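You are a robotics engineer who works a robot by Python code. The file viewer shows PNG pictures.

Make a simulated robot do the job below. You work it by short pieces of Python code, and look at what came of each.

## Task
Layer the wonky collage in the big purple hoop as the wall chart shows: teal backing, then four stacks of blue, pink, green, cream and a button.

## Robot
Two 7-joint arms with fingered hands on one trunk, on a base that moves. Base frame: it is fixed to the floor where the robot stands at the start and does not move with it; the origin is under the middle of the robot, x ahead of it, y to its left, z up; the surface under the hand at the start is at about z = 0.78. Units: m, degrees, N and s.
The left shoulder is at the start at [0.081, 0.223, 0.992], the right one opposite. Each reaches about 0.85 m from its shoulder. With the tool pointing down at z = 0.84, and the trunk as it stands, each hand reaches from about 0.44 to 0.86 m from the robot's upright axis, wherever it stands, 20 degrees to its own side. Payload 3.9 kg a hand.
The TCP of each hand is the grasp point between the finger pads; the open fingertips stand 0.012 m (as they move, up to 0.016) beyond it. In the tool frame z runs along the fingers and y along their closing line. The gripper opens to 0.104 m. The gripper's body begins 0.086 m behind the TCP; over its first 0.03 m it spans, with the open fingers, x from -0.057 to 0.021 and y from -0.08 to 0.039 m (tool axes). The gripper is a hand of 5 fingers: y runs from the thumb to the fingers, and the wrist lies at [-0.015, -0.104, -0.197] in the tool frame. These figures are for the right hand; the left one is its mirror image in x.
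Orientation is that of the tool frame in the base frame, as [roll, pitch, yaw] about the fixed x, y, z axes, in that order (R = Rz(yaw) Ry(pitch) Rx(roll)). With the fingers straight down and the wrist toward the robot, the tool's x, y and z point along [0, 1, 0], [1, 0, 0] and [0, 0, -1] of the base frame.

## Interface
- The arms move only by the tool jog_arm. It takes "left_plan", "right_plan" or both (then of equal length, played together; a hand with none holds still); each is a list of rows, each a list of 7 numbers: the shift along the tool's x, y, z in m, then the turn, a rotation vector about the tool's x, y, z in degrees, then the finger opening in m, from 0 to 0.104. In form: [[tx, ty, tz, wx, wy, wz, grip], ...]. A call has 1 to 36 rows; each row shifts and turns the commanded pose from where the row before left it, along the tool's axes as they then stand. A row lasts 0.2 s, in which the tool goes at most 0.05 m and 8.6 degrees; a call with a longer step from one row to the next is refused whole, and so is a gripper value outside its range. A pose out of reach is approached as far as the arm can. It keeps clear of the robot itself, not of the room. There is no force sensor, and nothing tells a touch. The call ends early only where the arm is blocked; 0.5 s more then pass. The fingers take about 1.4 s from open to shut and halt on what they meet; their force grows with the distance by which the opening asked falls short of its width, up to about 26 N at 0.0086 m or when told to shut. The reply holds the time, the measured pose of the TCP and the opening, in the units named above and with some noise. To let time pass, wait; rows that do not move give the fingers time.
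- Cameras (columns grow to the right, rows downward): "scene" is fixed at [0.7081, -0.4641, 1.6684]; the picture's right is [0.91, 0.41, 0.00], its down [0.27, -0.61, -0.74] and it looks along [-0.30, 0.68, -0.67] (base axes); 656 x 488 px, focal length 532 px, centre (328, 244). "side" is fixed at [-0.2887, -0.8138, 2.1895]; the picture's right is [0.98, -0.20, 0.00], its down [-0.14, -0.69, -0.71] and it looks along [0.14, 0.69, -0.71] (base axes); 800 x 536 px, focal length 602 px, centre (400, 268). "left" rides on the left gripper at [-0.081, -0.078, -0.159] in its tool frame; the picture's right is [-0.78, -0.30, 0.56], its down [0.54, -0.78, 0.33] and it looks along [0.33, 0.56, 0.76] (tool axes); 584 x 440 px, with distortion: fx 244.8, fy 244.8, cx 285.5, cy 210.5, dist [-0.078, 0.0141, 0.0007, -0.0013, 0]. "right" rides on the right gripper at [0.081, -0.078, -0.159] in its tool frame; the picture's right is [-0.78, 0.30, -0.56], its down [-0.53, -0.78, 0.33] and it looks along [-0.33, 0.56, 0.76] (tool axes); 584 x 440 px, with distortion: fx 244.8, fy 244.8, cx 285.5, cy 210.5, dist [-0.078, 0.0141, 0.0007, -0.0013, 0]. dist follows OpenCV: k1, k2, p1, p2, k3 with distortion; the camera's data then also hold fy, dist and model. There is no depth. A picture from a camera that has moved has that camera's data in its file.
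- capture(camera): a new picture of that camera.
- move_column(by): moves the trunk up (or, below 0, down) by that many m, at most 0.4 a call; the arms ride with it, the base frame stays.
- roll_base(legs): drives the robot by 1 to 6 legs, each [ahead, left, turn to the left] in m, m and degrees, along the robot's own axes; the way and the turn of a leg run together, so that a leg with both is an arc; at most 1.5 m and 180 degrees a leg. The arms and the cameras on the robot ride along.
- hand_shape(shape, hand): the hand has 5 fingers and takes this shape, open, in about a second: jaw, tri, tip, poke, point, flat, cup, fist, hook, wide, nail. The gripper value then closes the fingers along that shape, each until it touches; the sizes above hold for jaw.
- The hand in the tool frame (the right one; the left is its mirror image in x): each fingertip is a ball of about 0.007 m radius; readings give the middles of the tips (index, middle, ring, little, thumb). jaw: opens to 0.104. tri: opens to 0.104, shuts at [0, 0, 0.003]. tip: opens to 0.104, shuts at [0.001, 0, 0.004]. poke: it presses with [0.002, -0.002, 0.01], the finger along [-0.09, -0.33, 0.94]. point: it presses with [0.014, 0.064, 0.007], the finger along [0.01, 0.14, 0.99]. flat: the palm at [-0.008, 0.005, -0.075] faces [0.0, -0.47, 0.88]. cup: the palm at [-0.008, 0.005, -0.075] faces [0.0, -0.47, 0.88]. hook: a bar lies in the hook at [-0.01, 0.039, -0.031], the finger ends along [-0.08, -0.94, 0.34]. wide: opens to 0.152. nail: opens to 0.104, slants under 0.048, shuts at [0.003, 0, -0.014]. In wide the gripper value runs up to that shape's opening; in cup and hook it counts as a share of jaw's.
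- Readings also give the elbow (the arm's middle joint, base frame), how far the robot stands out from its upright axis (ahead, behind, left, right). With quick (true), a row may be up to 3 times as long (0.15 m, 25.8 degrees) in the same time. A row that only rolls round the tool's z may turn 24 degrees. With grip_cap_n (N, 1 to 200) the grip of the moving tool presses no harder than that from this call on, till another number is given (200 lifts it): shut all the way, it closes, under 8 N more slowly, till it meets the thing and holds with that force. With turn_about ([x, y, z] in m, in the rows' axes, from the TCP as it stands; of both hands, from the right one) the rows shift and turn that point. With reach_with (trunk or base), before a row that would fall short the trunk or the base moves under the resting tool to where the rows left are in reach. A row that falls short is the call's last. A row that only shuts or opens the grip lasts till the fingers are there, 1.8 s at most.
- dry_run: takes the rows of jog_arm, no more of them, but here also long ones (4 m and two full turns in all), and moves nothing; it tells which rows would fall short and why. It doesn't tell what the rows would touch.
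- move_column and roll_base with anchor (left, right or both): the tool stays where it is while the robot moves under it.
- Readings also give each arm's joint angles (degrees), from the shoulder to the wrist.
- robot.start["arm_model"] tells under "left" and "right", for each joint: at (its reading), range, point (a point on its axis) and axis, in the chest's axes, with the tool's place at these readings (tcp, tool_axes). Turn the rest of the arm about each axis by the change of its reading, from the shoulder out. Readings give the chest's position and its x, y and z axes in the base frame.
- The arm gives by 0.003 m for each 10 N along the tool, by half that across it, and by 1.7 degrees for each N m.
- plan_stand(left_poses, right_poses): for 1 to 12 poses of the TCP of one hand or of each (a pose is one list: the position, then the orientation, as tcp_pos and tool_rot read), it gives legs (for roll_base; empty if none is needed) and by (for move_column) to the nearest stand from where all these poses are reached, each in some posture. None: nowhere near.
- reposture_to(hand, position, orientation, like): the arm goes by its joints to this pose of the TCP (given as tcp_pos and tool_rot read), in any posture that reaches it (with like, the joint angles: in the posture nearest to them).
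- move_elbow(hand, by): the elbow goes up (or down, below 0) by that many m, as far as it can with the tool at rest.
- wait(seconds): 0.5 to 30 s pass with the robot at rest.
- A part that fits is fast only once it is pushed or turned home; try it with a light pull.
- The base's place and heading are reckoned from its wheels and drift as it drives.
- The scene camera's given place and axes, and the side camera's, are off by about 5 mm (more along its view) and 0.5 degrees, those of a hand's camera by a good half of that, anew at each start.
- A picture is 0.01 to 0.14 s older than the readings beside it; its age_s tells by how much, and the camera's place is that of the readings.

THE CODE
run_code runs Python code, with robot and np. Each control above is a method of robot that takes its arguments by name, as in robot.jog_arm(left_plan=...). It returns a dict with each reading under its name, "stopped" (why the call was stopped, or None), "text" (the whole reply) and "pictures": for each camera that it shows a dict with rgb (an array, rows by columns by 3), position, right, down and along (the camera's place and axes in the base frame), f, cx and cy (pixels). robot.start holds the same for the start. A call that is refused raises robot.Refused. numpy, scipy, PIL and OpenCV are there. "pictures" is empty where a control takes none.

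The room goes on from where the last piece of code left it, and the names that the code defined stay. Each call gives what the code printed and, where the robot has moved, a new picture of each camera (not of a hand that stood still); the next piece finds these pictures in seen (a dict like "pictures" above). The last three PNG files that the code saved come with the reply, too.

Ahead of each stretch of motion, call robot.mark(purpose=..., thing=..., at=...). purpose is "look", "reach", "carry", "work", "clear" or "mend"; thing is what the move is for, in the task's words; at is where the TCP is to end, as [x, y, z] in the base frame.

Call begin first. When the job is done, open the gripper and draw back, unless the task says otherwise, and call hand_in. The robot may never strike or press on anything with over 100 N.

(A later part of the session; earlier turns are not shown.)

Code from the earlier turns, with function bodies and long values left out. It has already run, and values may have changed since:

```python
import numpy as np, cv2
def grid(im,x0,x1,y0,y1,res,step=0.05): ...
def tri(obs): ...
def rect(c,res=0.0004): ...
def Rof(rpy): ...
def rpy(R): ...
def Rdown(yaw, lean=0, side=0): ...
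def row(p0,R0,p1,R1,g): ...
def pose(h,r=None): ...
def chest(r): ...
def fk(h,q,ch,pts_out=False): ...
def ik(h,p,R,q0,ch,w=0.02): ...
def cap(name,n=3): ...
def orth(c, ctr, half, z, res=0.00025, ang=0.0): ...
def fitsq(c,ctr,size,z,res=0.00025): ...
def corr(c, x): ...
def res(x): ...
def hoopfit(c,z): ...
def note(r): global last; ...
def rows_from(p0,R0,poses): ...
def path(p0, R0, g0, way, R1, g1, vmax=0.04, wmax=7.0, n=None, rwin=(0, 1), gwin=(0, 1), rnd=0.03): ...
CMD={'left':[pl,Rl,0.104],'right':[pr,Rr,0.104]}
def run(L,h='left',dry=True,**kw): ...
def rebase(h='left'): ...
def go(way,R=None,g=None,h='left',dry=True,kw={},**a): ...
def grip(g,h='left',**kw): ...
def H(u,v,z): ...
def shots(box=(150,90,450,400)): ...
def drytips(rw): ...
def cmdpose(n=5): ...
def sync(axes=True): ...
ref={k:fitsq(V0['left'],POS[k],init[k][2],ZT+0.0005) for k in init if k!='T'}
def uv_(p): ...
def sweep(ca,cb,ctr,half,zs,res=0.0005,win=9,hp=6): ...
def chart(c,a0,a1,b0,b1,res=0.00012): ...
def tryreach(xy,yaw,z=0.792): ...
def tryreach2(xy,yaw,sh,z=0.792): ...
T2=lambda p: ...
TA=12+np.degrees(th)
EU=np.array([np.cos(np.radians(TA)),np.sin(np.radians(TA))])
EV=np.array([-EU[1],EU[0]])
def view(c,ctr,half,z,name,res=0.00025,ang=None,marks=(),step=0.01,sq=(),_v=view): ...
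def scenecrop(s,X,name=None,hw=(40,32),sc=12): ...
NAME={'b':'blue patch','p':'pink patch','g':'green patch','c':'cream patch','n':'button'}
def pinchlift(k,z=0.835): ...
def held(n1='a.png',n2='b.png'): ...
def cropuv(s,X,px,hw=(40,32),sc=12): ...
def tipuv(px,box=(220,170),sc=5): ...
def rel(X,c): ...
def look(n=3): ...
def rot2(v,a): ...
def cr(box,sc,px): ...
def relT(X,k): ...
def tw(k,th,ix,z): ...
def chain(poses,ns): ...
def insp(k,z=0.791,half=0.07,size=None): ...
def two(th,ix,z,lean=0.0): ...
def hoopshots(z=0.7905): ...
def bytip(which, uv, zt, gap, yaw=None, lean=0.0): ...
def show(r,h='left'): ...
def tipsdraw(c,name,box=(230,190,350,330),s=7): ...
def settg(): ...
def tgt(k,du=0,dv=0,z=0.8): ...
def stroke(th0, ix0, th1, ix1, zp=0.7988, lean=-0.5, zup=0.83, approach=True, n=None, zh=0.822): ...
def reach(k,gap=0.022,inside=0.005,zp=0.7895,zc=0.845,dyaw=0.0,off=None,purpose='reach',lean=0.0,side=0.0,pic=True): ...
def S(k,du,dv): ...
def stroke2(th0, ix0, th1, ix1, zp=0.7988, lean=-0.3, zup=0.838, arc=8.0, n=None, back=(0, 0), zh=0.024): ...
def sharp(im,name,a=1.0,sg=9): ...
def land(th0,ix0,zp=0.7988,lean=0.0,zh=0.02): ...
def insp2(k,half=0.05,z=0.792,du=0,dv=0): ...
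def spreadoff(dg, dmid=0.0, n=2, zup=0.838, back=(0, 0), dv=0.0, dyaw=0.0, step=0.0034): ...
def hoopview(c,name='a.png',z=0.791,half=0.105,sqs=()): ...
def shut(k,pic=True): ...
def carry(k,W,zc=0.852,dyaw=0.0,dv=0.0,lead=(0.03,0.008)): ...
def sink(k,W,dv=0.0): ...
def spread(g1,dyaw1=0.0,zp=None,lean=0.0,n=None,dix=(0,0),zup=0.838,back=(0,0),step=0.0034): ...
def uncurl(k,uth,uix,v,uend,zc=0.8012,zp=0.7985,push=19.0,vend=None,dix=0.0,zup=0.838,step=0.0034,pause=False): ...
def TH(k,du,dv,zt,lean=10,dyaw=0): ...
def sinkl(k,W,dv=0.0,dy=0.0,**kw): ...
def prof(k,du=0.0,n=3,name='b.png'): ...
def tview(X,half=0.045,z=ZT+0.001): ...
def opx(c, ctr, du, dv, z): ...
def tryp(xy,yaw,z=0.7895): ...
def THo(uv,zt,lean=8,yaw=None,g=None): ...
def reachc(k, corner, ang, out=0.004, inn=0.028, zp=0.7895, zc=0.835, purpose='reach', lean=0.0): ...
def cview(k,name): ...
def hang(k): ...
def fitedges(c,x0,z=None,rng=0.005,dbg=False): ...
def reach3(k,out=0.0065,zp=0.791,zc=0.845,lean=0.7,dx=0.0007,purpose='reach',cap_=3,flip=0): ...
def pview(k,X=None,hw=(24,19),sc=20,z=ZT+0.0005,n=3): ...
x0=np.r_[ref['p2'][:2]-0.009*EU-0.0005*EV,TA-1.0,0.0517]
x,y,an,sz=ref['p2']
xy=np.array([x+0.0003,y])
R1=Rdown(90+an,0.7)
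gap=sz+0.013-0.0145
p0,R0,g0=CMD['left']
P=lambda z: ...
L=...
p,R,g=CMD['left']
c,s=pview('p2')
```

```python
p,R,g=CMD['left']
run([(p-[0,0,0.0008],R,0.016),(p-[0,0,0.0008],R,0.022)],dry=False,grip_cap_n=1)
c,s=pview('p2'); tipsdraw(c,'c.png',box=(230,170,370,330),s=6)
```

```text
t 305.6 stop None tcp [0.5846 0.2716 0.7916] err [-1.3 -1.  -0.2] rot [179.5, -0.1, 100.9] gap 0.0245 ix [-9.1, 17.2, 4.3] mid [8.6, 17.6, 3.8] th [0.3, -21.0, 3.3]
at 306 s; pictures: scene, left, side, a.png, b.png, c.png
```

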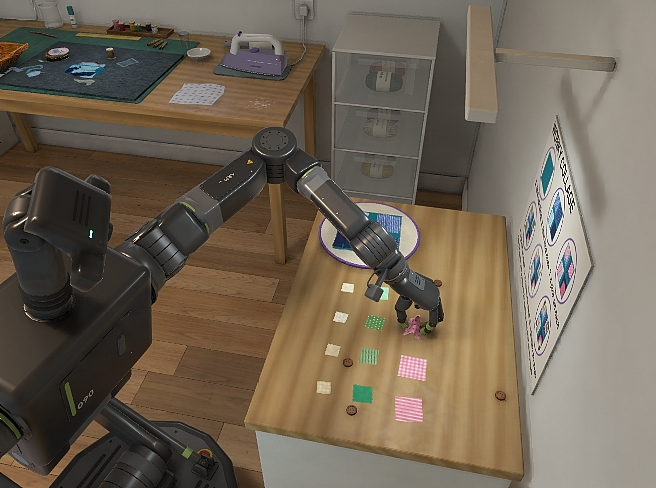

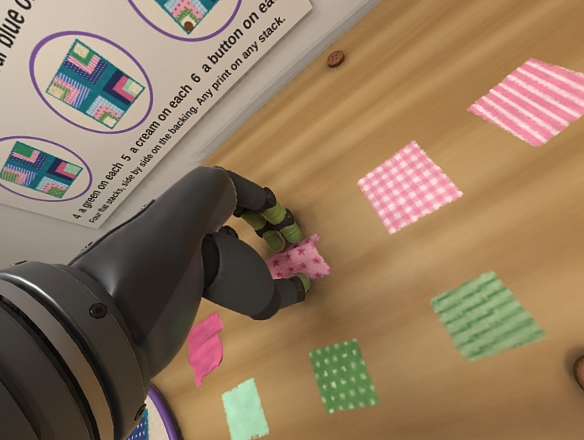

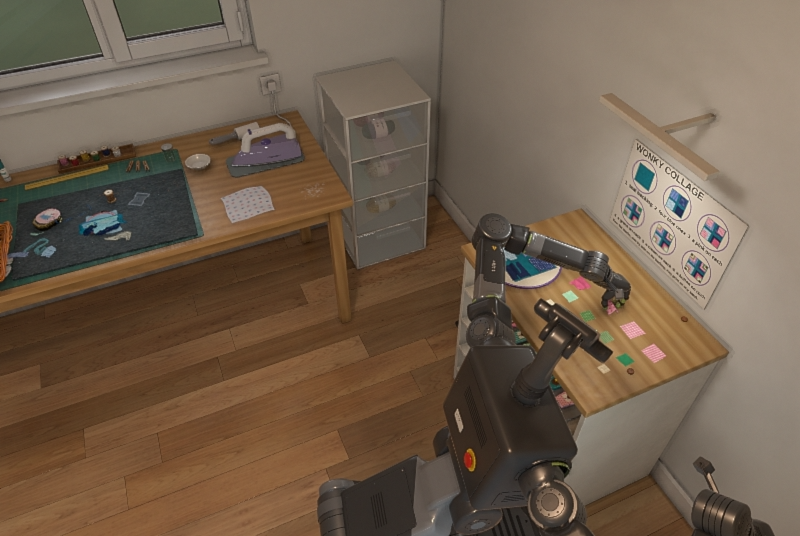

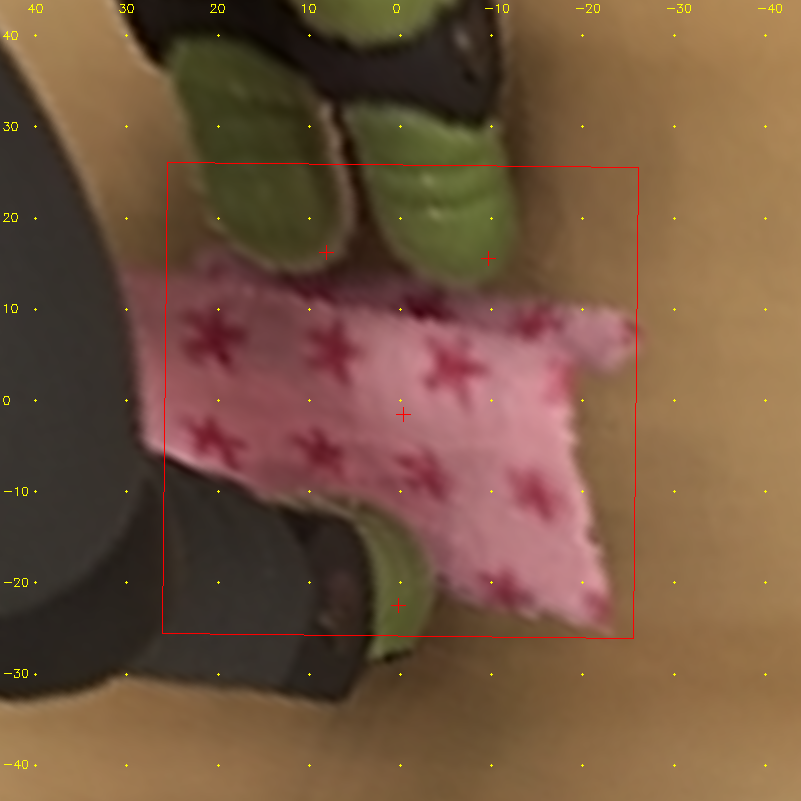

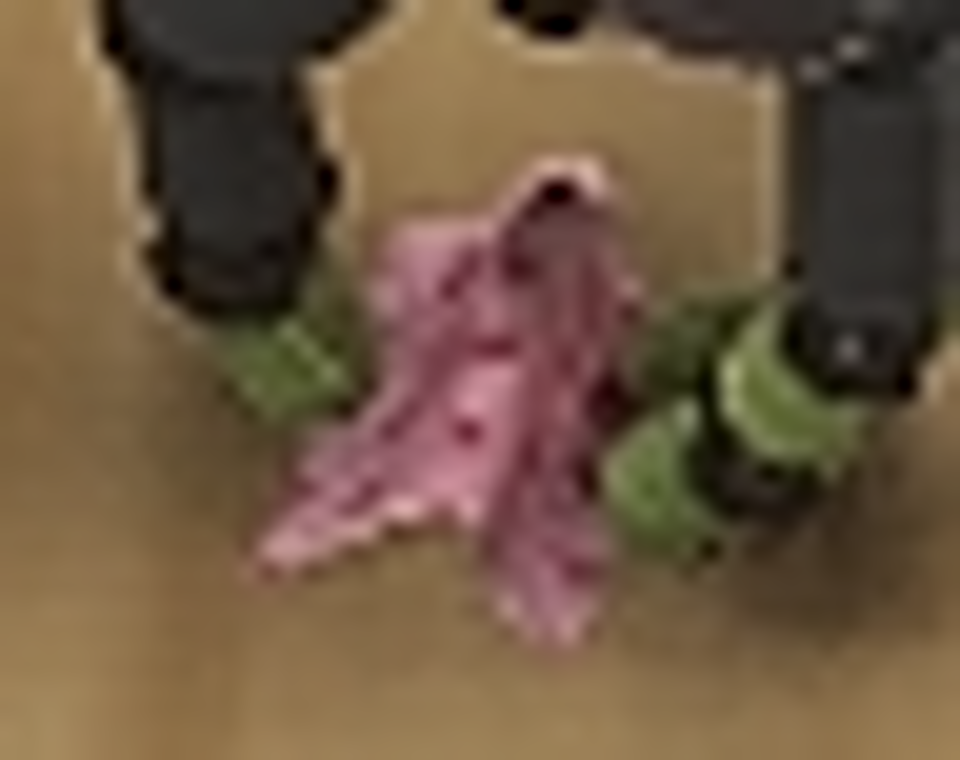

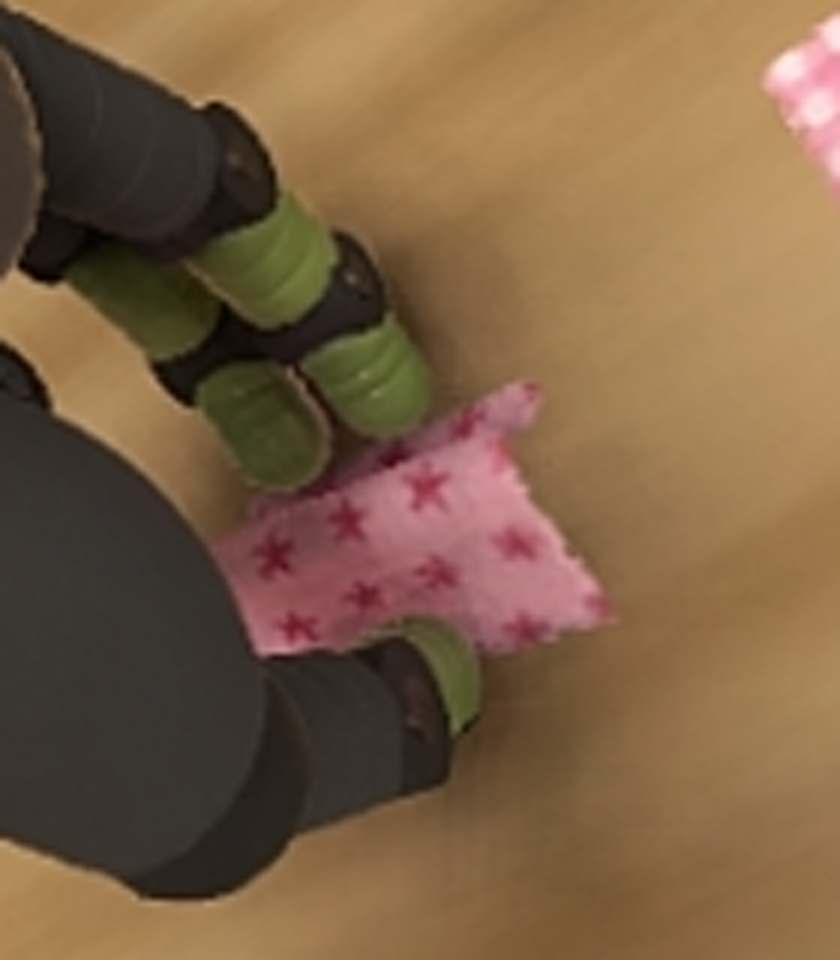

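```python
p,R,g=CMD['left']
run([(p,R,0.034),(p,R,0.048)],dry=False,grip_cap_n=1)
c,s=pview('p2'); tipsdraw(c,'c.png',box=(230,170,370,330),s=6)
```

```text
t 307.4 stop None tcp [0.5843 0.2716 0.7914] err [-1.6 -1.  -0.4] rot [179.6, -0.1, 100.9] gap 0.0514 ix [-8.7, 30.4, 4.2] mid [8.2, 32.4, 3.9] th [-0.3, -36.1, 3.5]
at 307 s; pictures: scene, left, side, a.png, b.png, c.png
```

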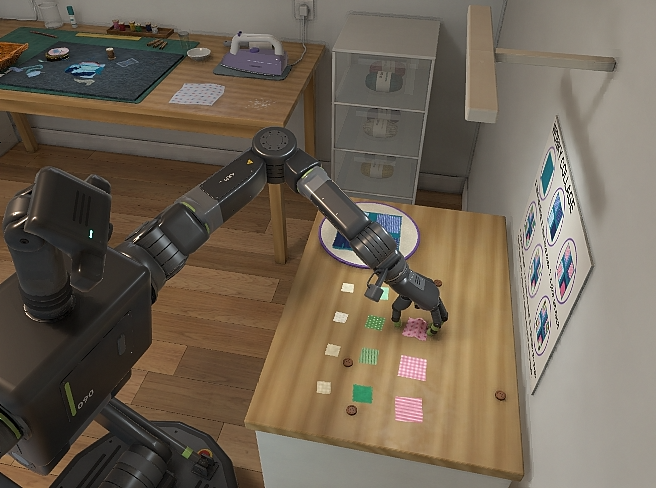

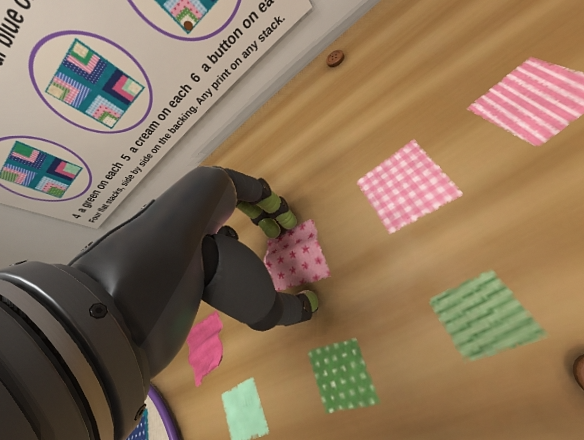

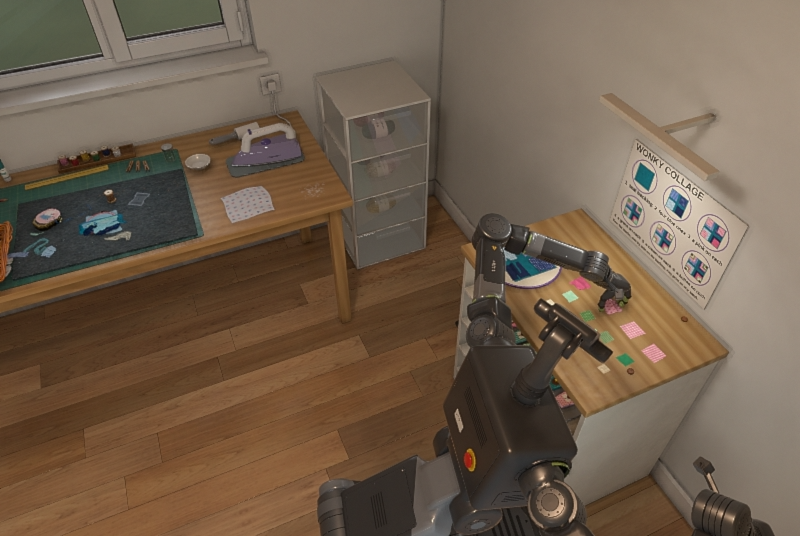

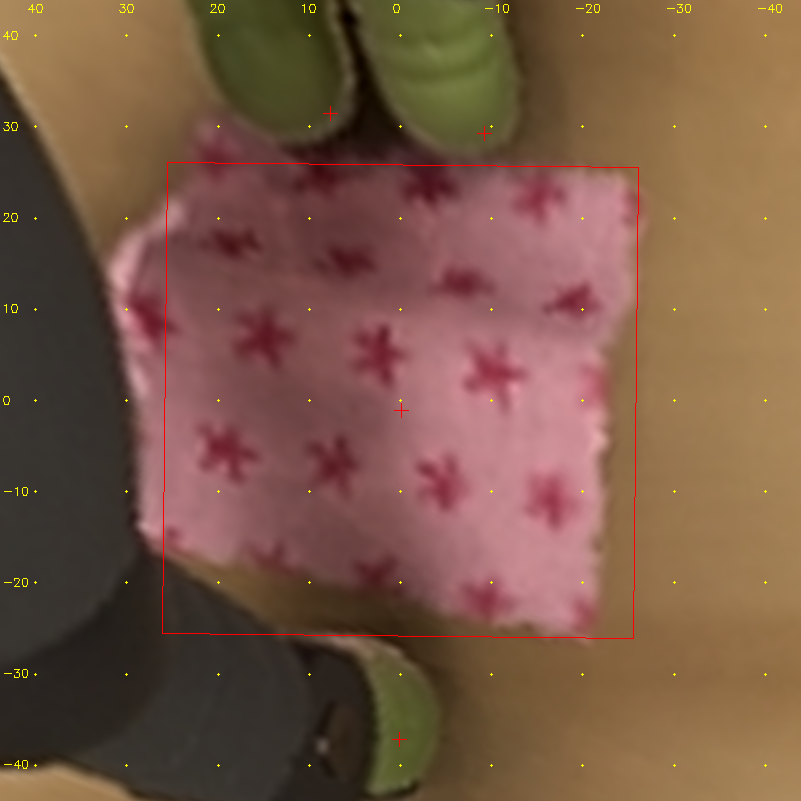

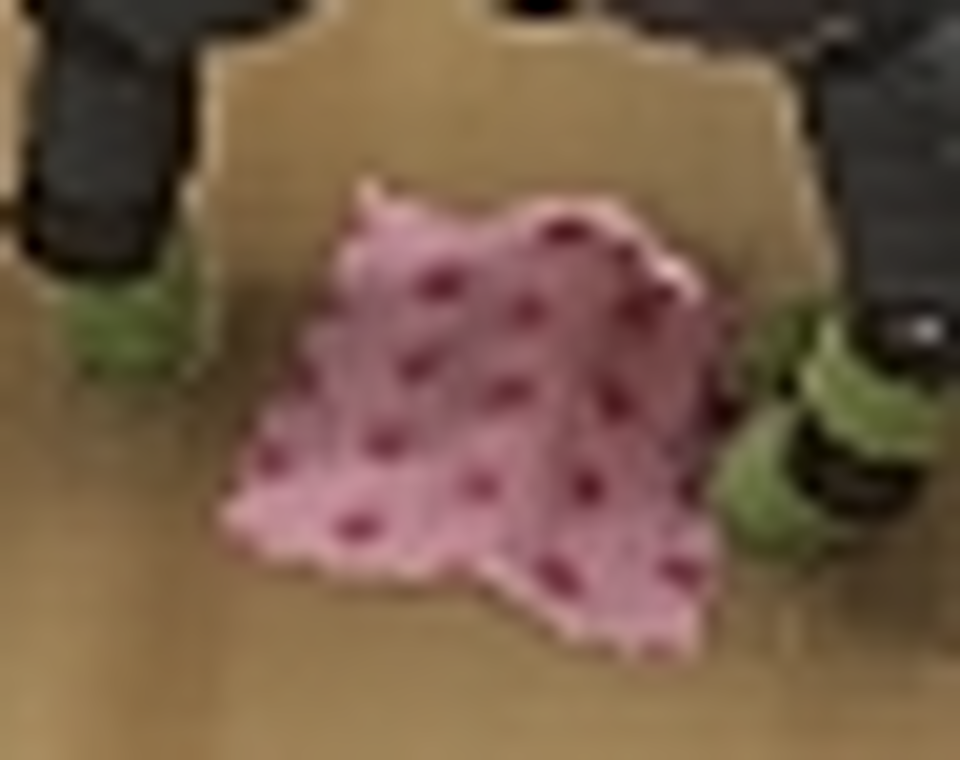

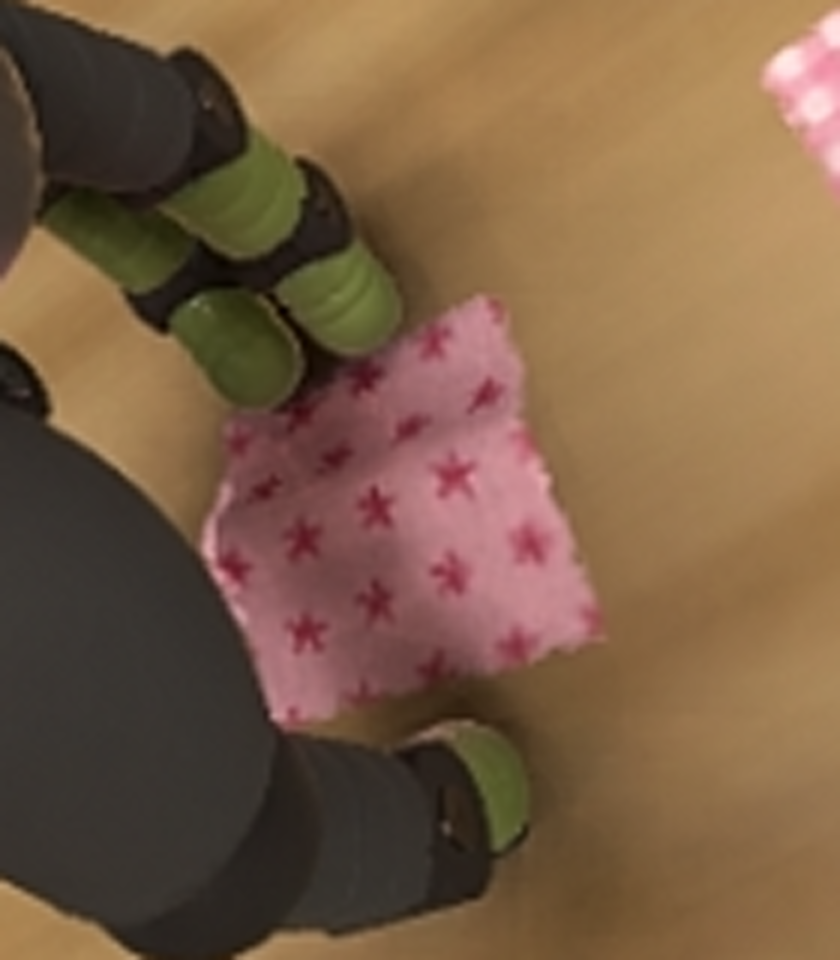

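```python
p,R,g=CMD['left']
p=p+np.r_[0.002*EU,0]
run([(p,R,0.040),(p,R,0.012)],dry=False,grip_cap_n=3)
c,s=pview('p2'); tipsdraw(c,'c.png',box=(230,170,370,330),s=6)
```

```text
t 309.3 stop None tcp [0.5869 0.2733 0.7908] err [-0.9  0.2 -1. ] rot [179.5, 0.0, 100.9] gap 0.0336 ix [-9.4, 21.2, 3.4] mid [9.4, 24.2, 2.8] th [-0.2, -24.2, 2.9]
at 309 s; pictures: scene, left, side, a.png, b.png, c.png
```

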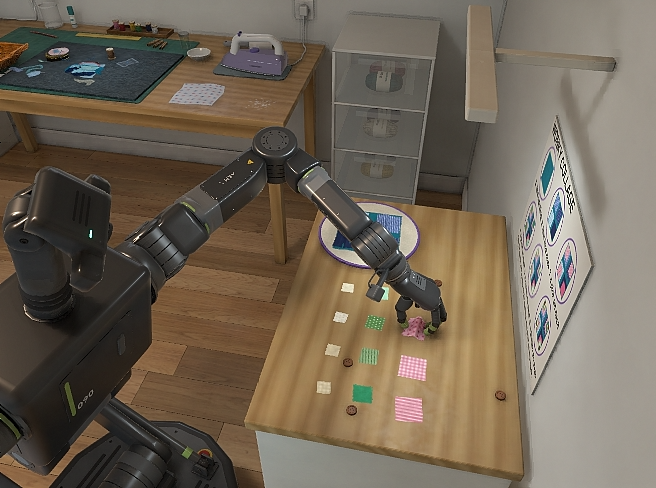

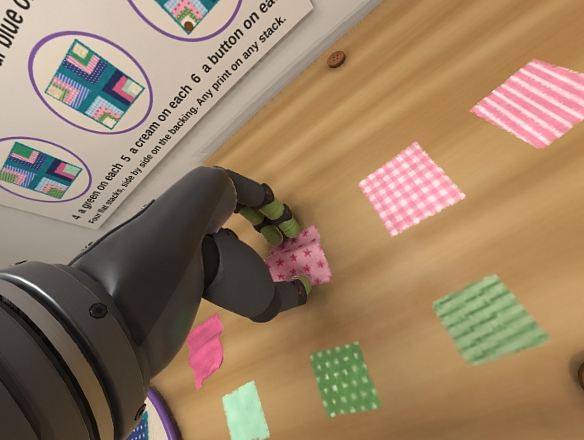

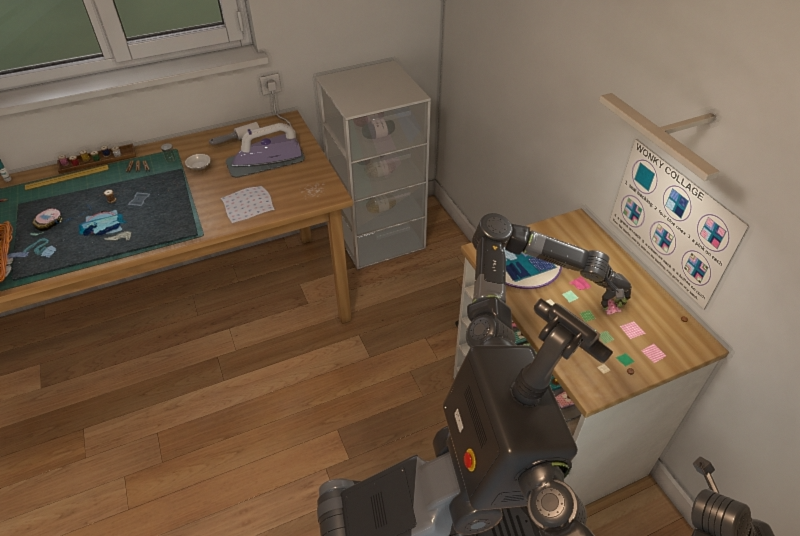

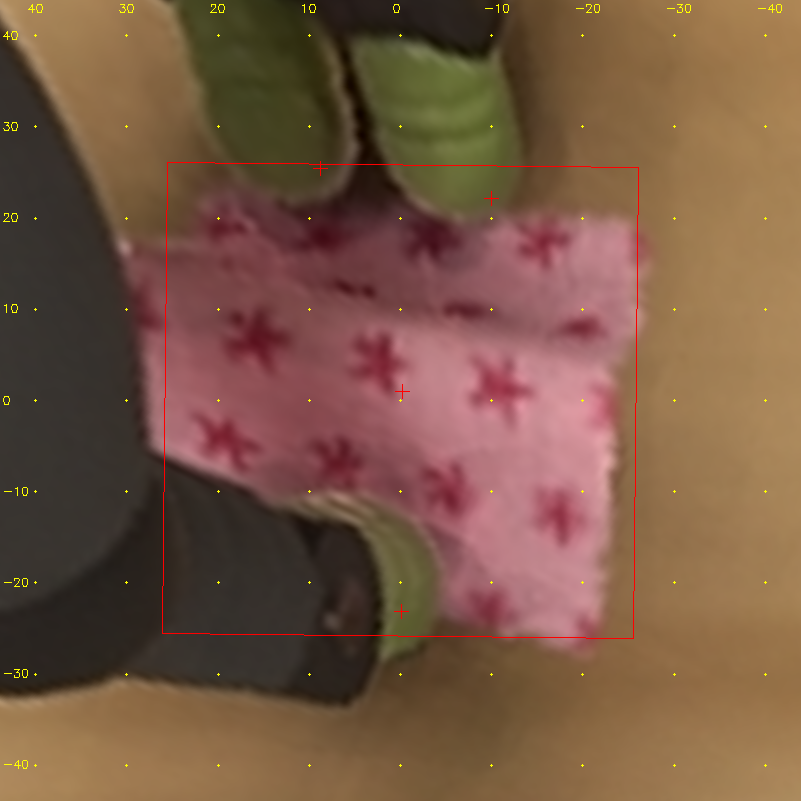

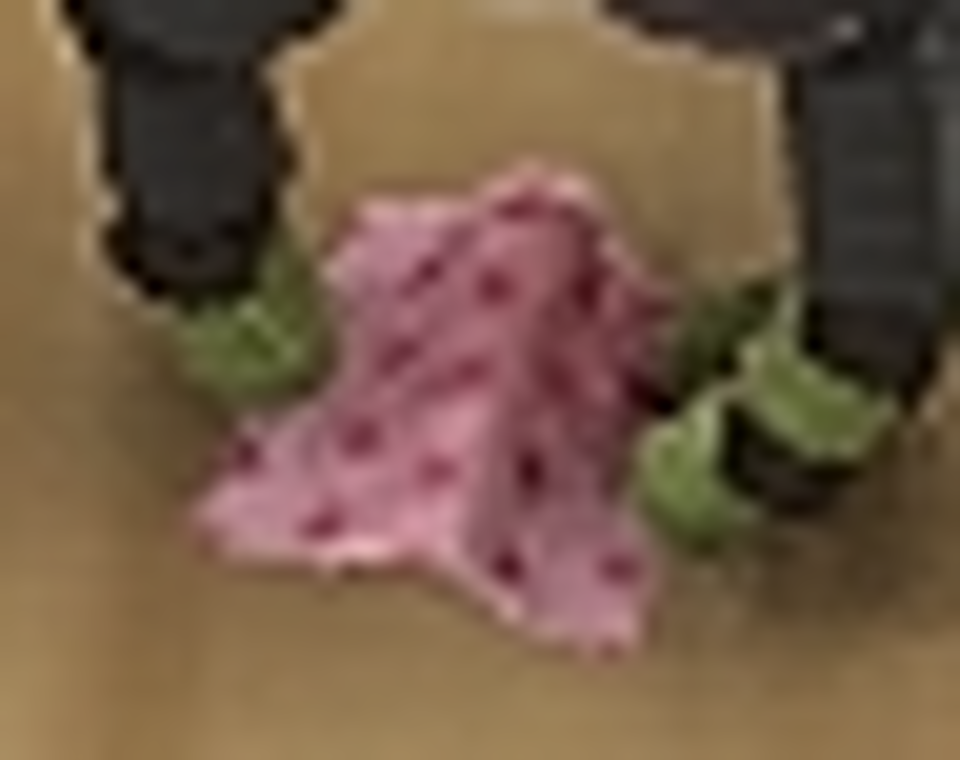

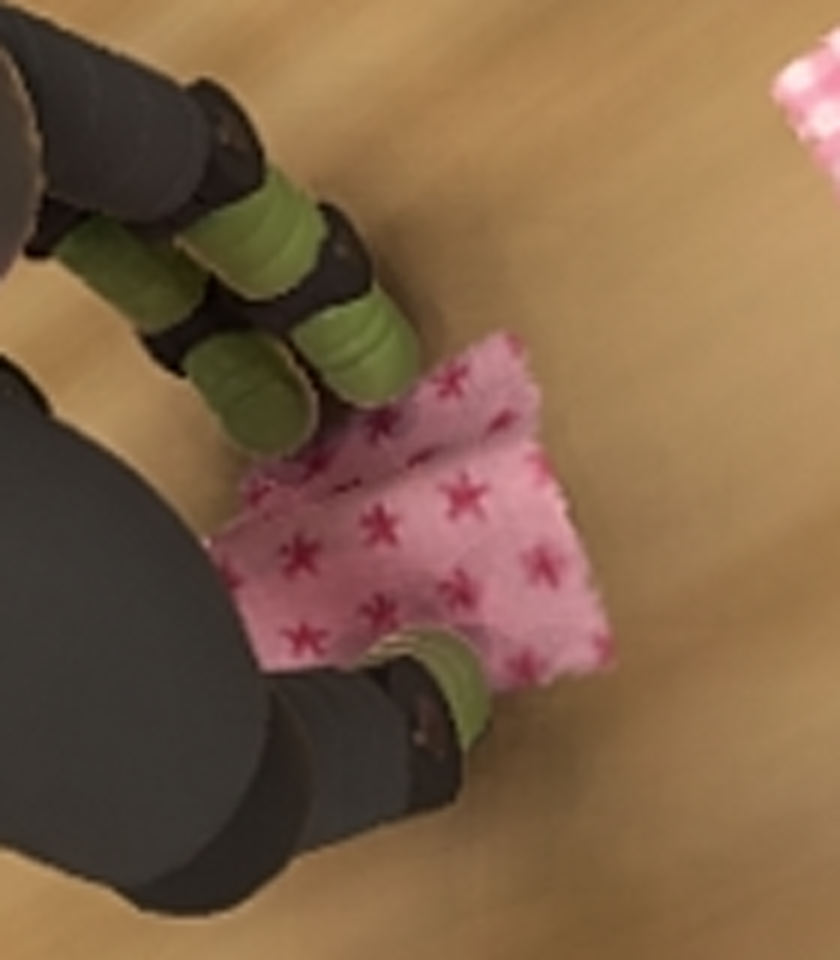

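```python
p,R,g=CMD['left']
run([(p+[0,0,0.0008],R,0.013),(p+[0,0,0.0008],R,0.013),(p+[0,0,0.0008],R,0.013)],dry=False,grip_cap_n=3)
c,s=pview('p2'); tipsdraw(c,'c.png',box=(230,170,370,330),s=6)
```

```text
t 310.4 stop None tcp [0.5865 0.2737 0.7914] err [-1.3  0.6 -1.2] rot [179.5, -0.1, 100.9] gap 0.0269 ix [-8.5, 17.3, 2.8] mid [9.4, 19.2, 2.6] th [-1.0, -17.4, 2.3]
at 310 s; pictures: scene, left, side, a.png, b.png, c.png
```

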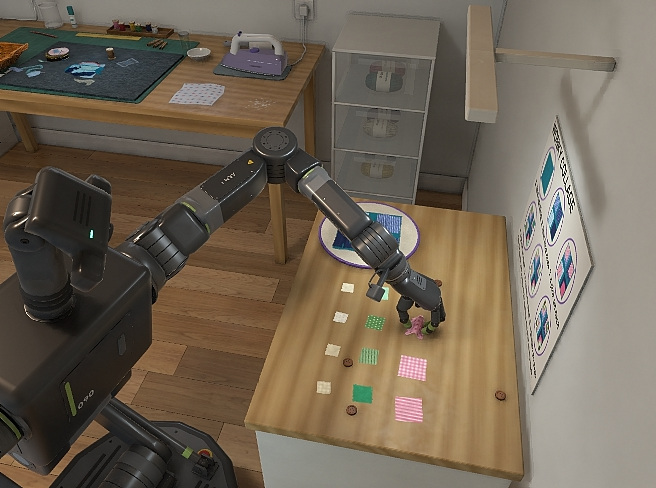

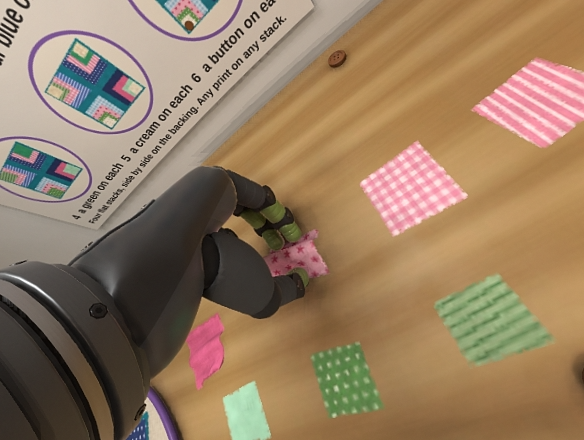

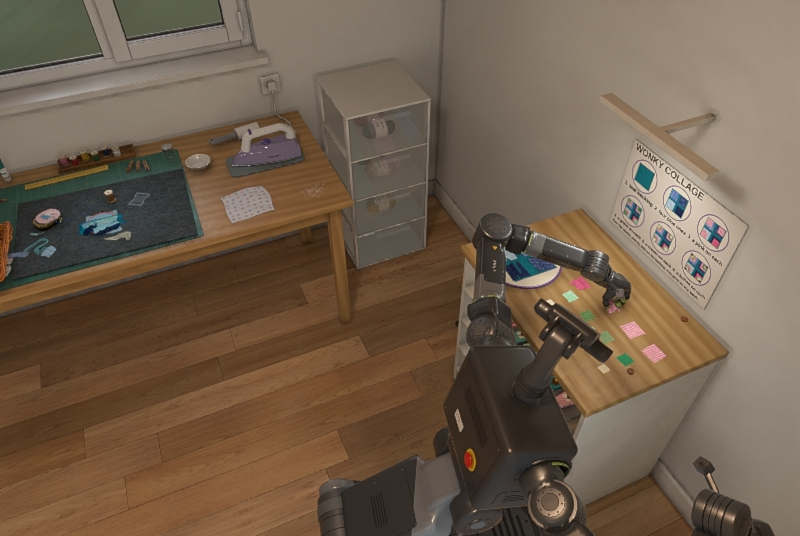

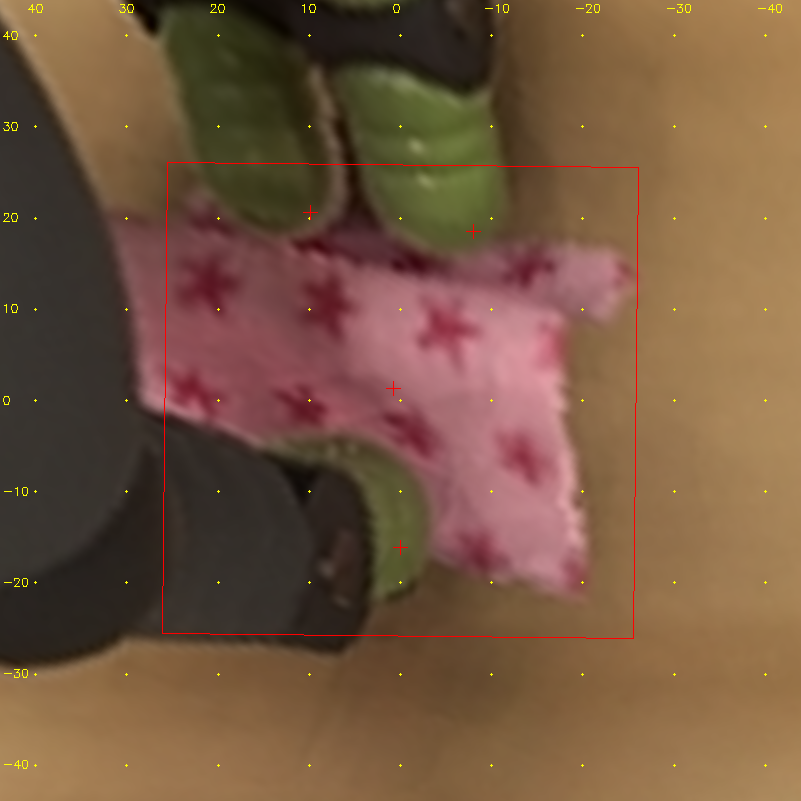

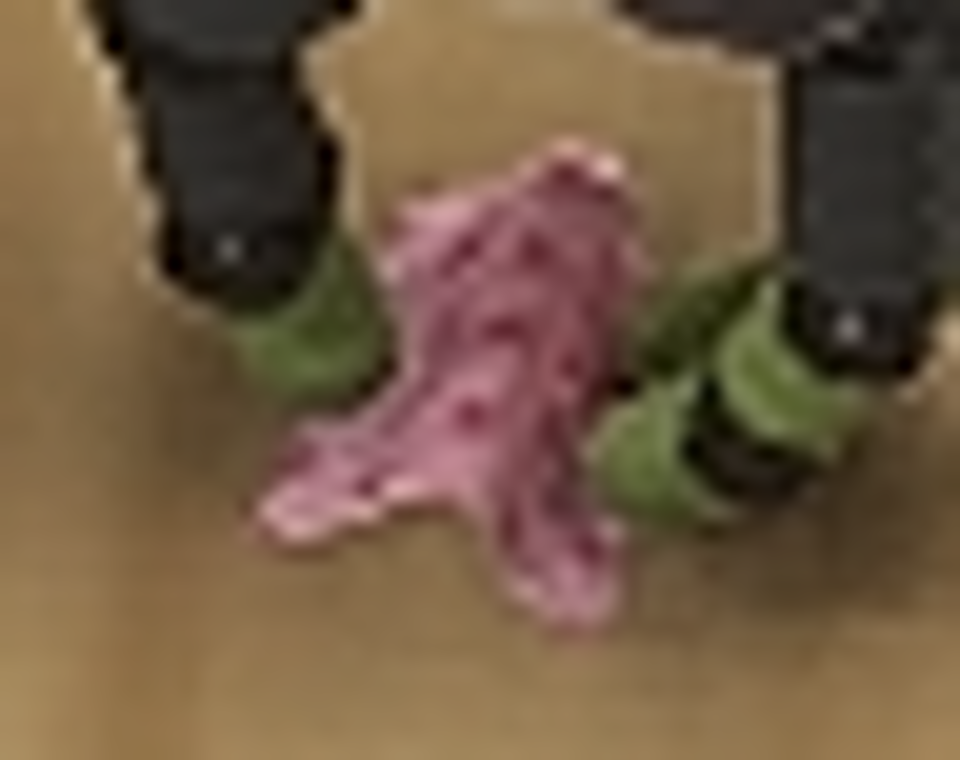

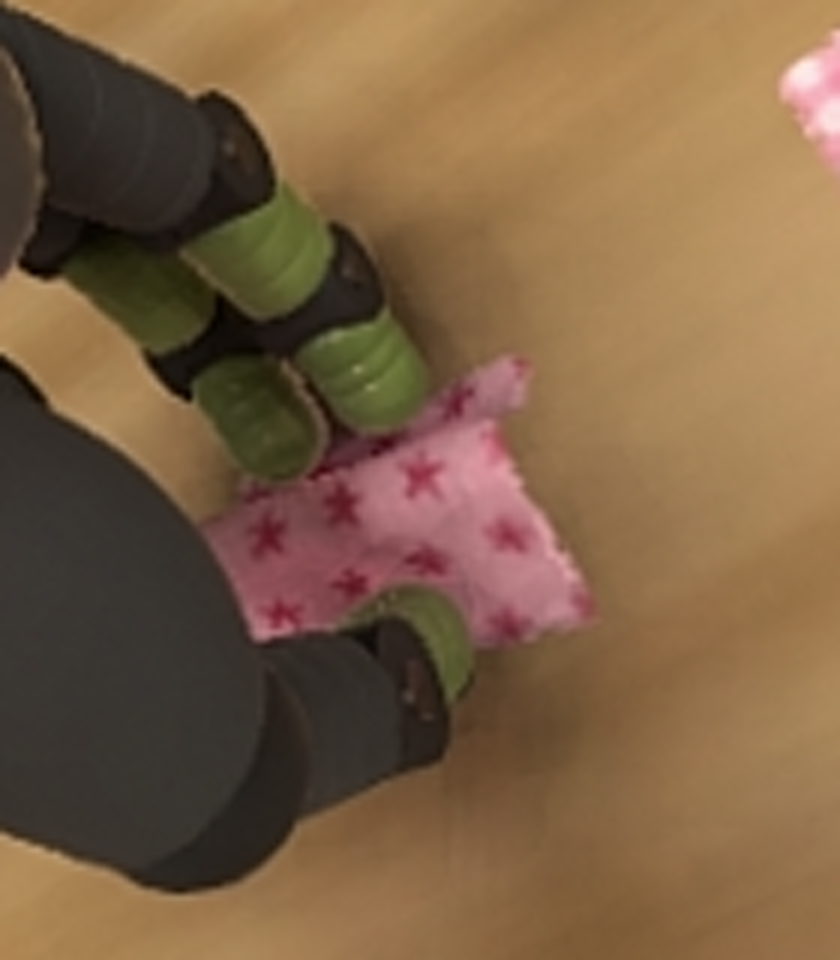

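```python
q=robot.capture(camera='left'); print({k:q[k] for k in q if k in('time','left_finger_gap','left_fingertips')})
p,R,g=CMD['left']
run([(p,R,0.012),(p,R,0.012)],dry=False,grip_cap_n=3)
c,s=pview('p2'); tipsdraw(c,'c.png',box=(230,170,370,330),s=6)
q=robot.capture(camera='left'); print({k:q[k] for k in q if k in('time','left_finger_gap','left_fingertips')})
```

```text
{}
t 311.3 stop None tcp [0.5865 0.2734 0.7913] err [-1.3  0.3 -1.3] rot [179.5, -0.1, 100.9] gap 0.0246 ix [-9.2, 16.2, 3.2] mid [9.4, 17.5, 2.9] th [-0.9, -17.8, 2.2]
{}
at 311 s; pictures: scene, side, a.png, b.png, c.png
```

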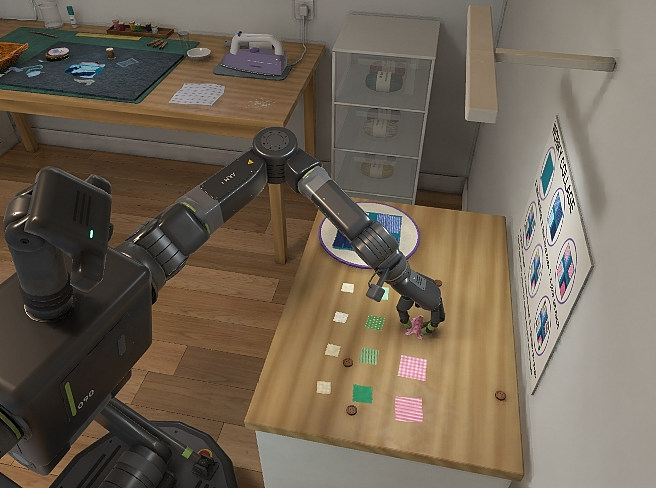

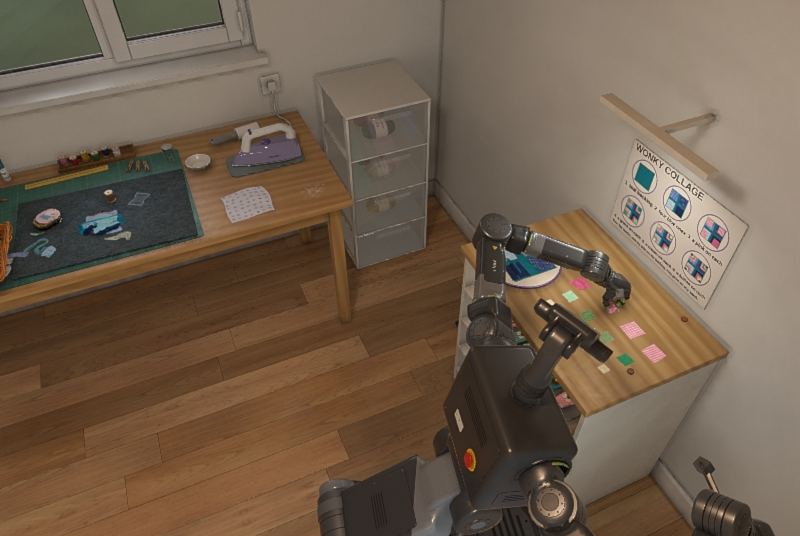

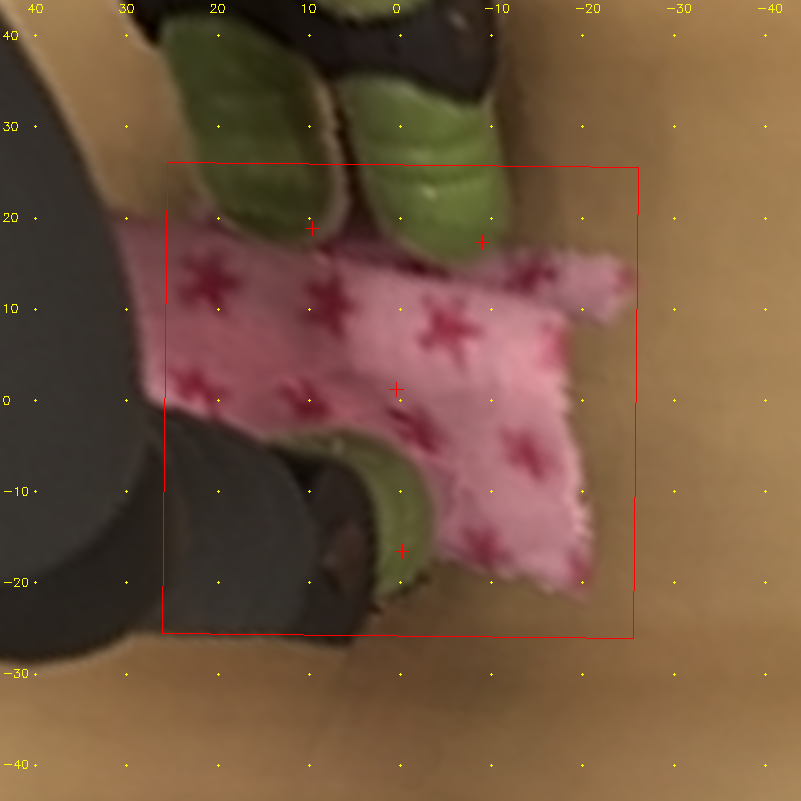

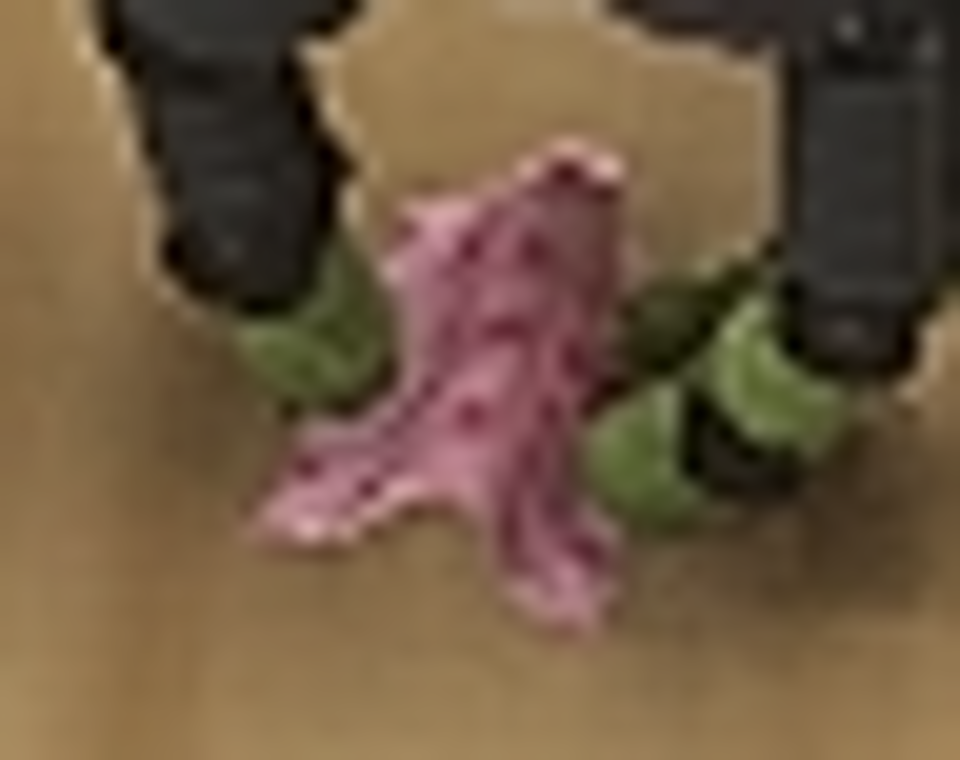

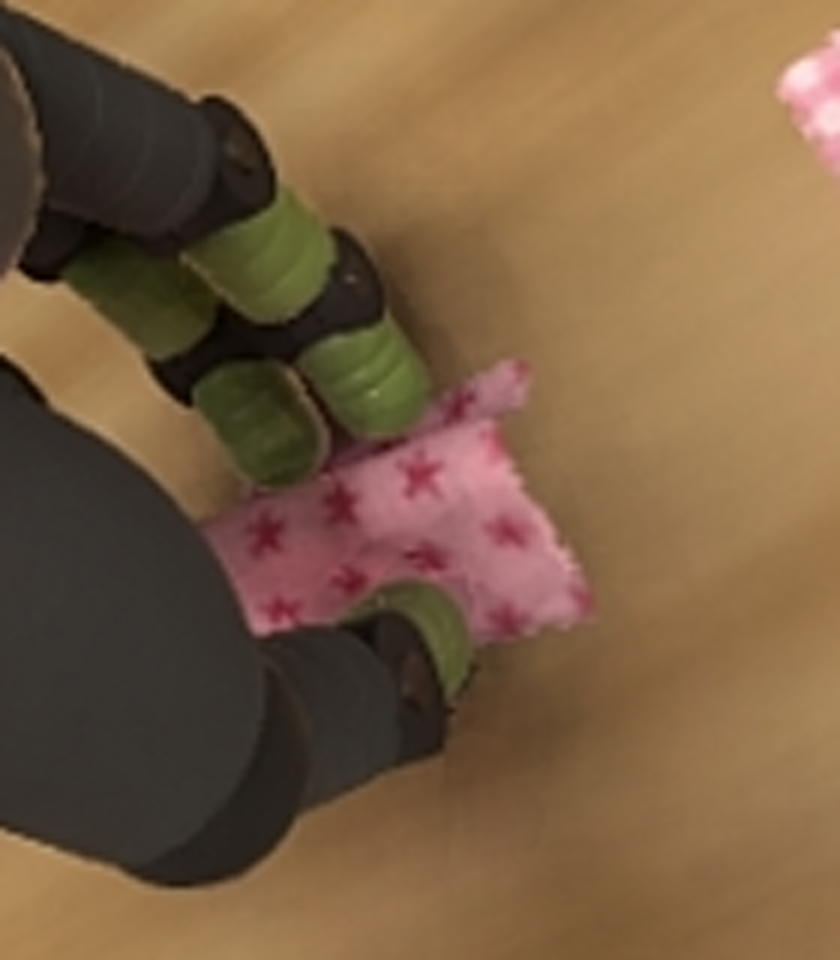

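```python
p,R,g=CMD['left']
run([(p+[0,0,0.001],R,0.012)]*3,dry=False,grip_cap_n=3)
c,s=pview('p2'); tipsdraw(c,'c.png',box=(230,170,370,330),s=6)
```

```text
t 312.2 stop None tcp [0.5864 0.2729 0.7929] err [-1.4 -0.2 -0.7] rot [179.5, -0.1, 100.9] gap 0.0231 ix [-9.2, 16.2, 3.2] mid [9.6, 16.6, 3.2] th [-0.9, -16.2, 2.4]
at 312 s; pictures: scene, side, a.png, b.png, c.png
```

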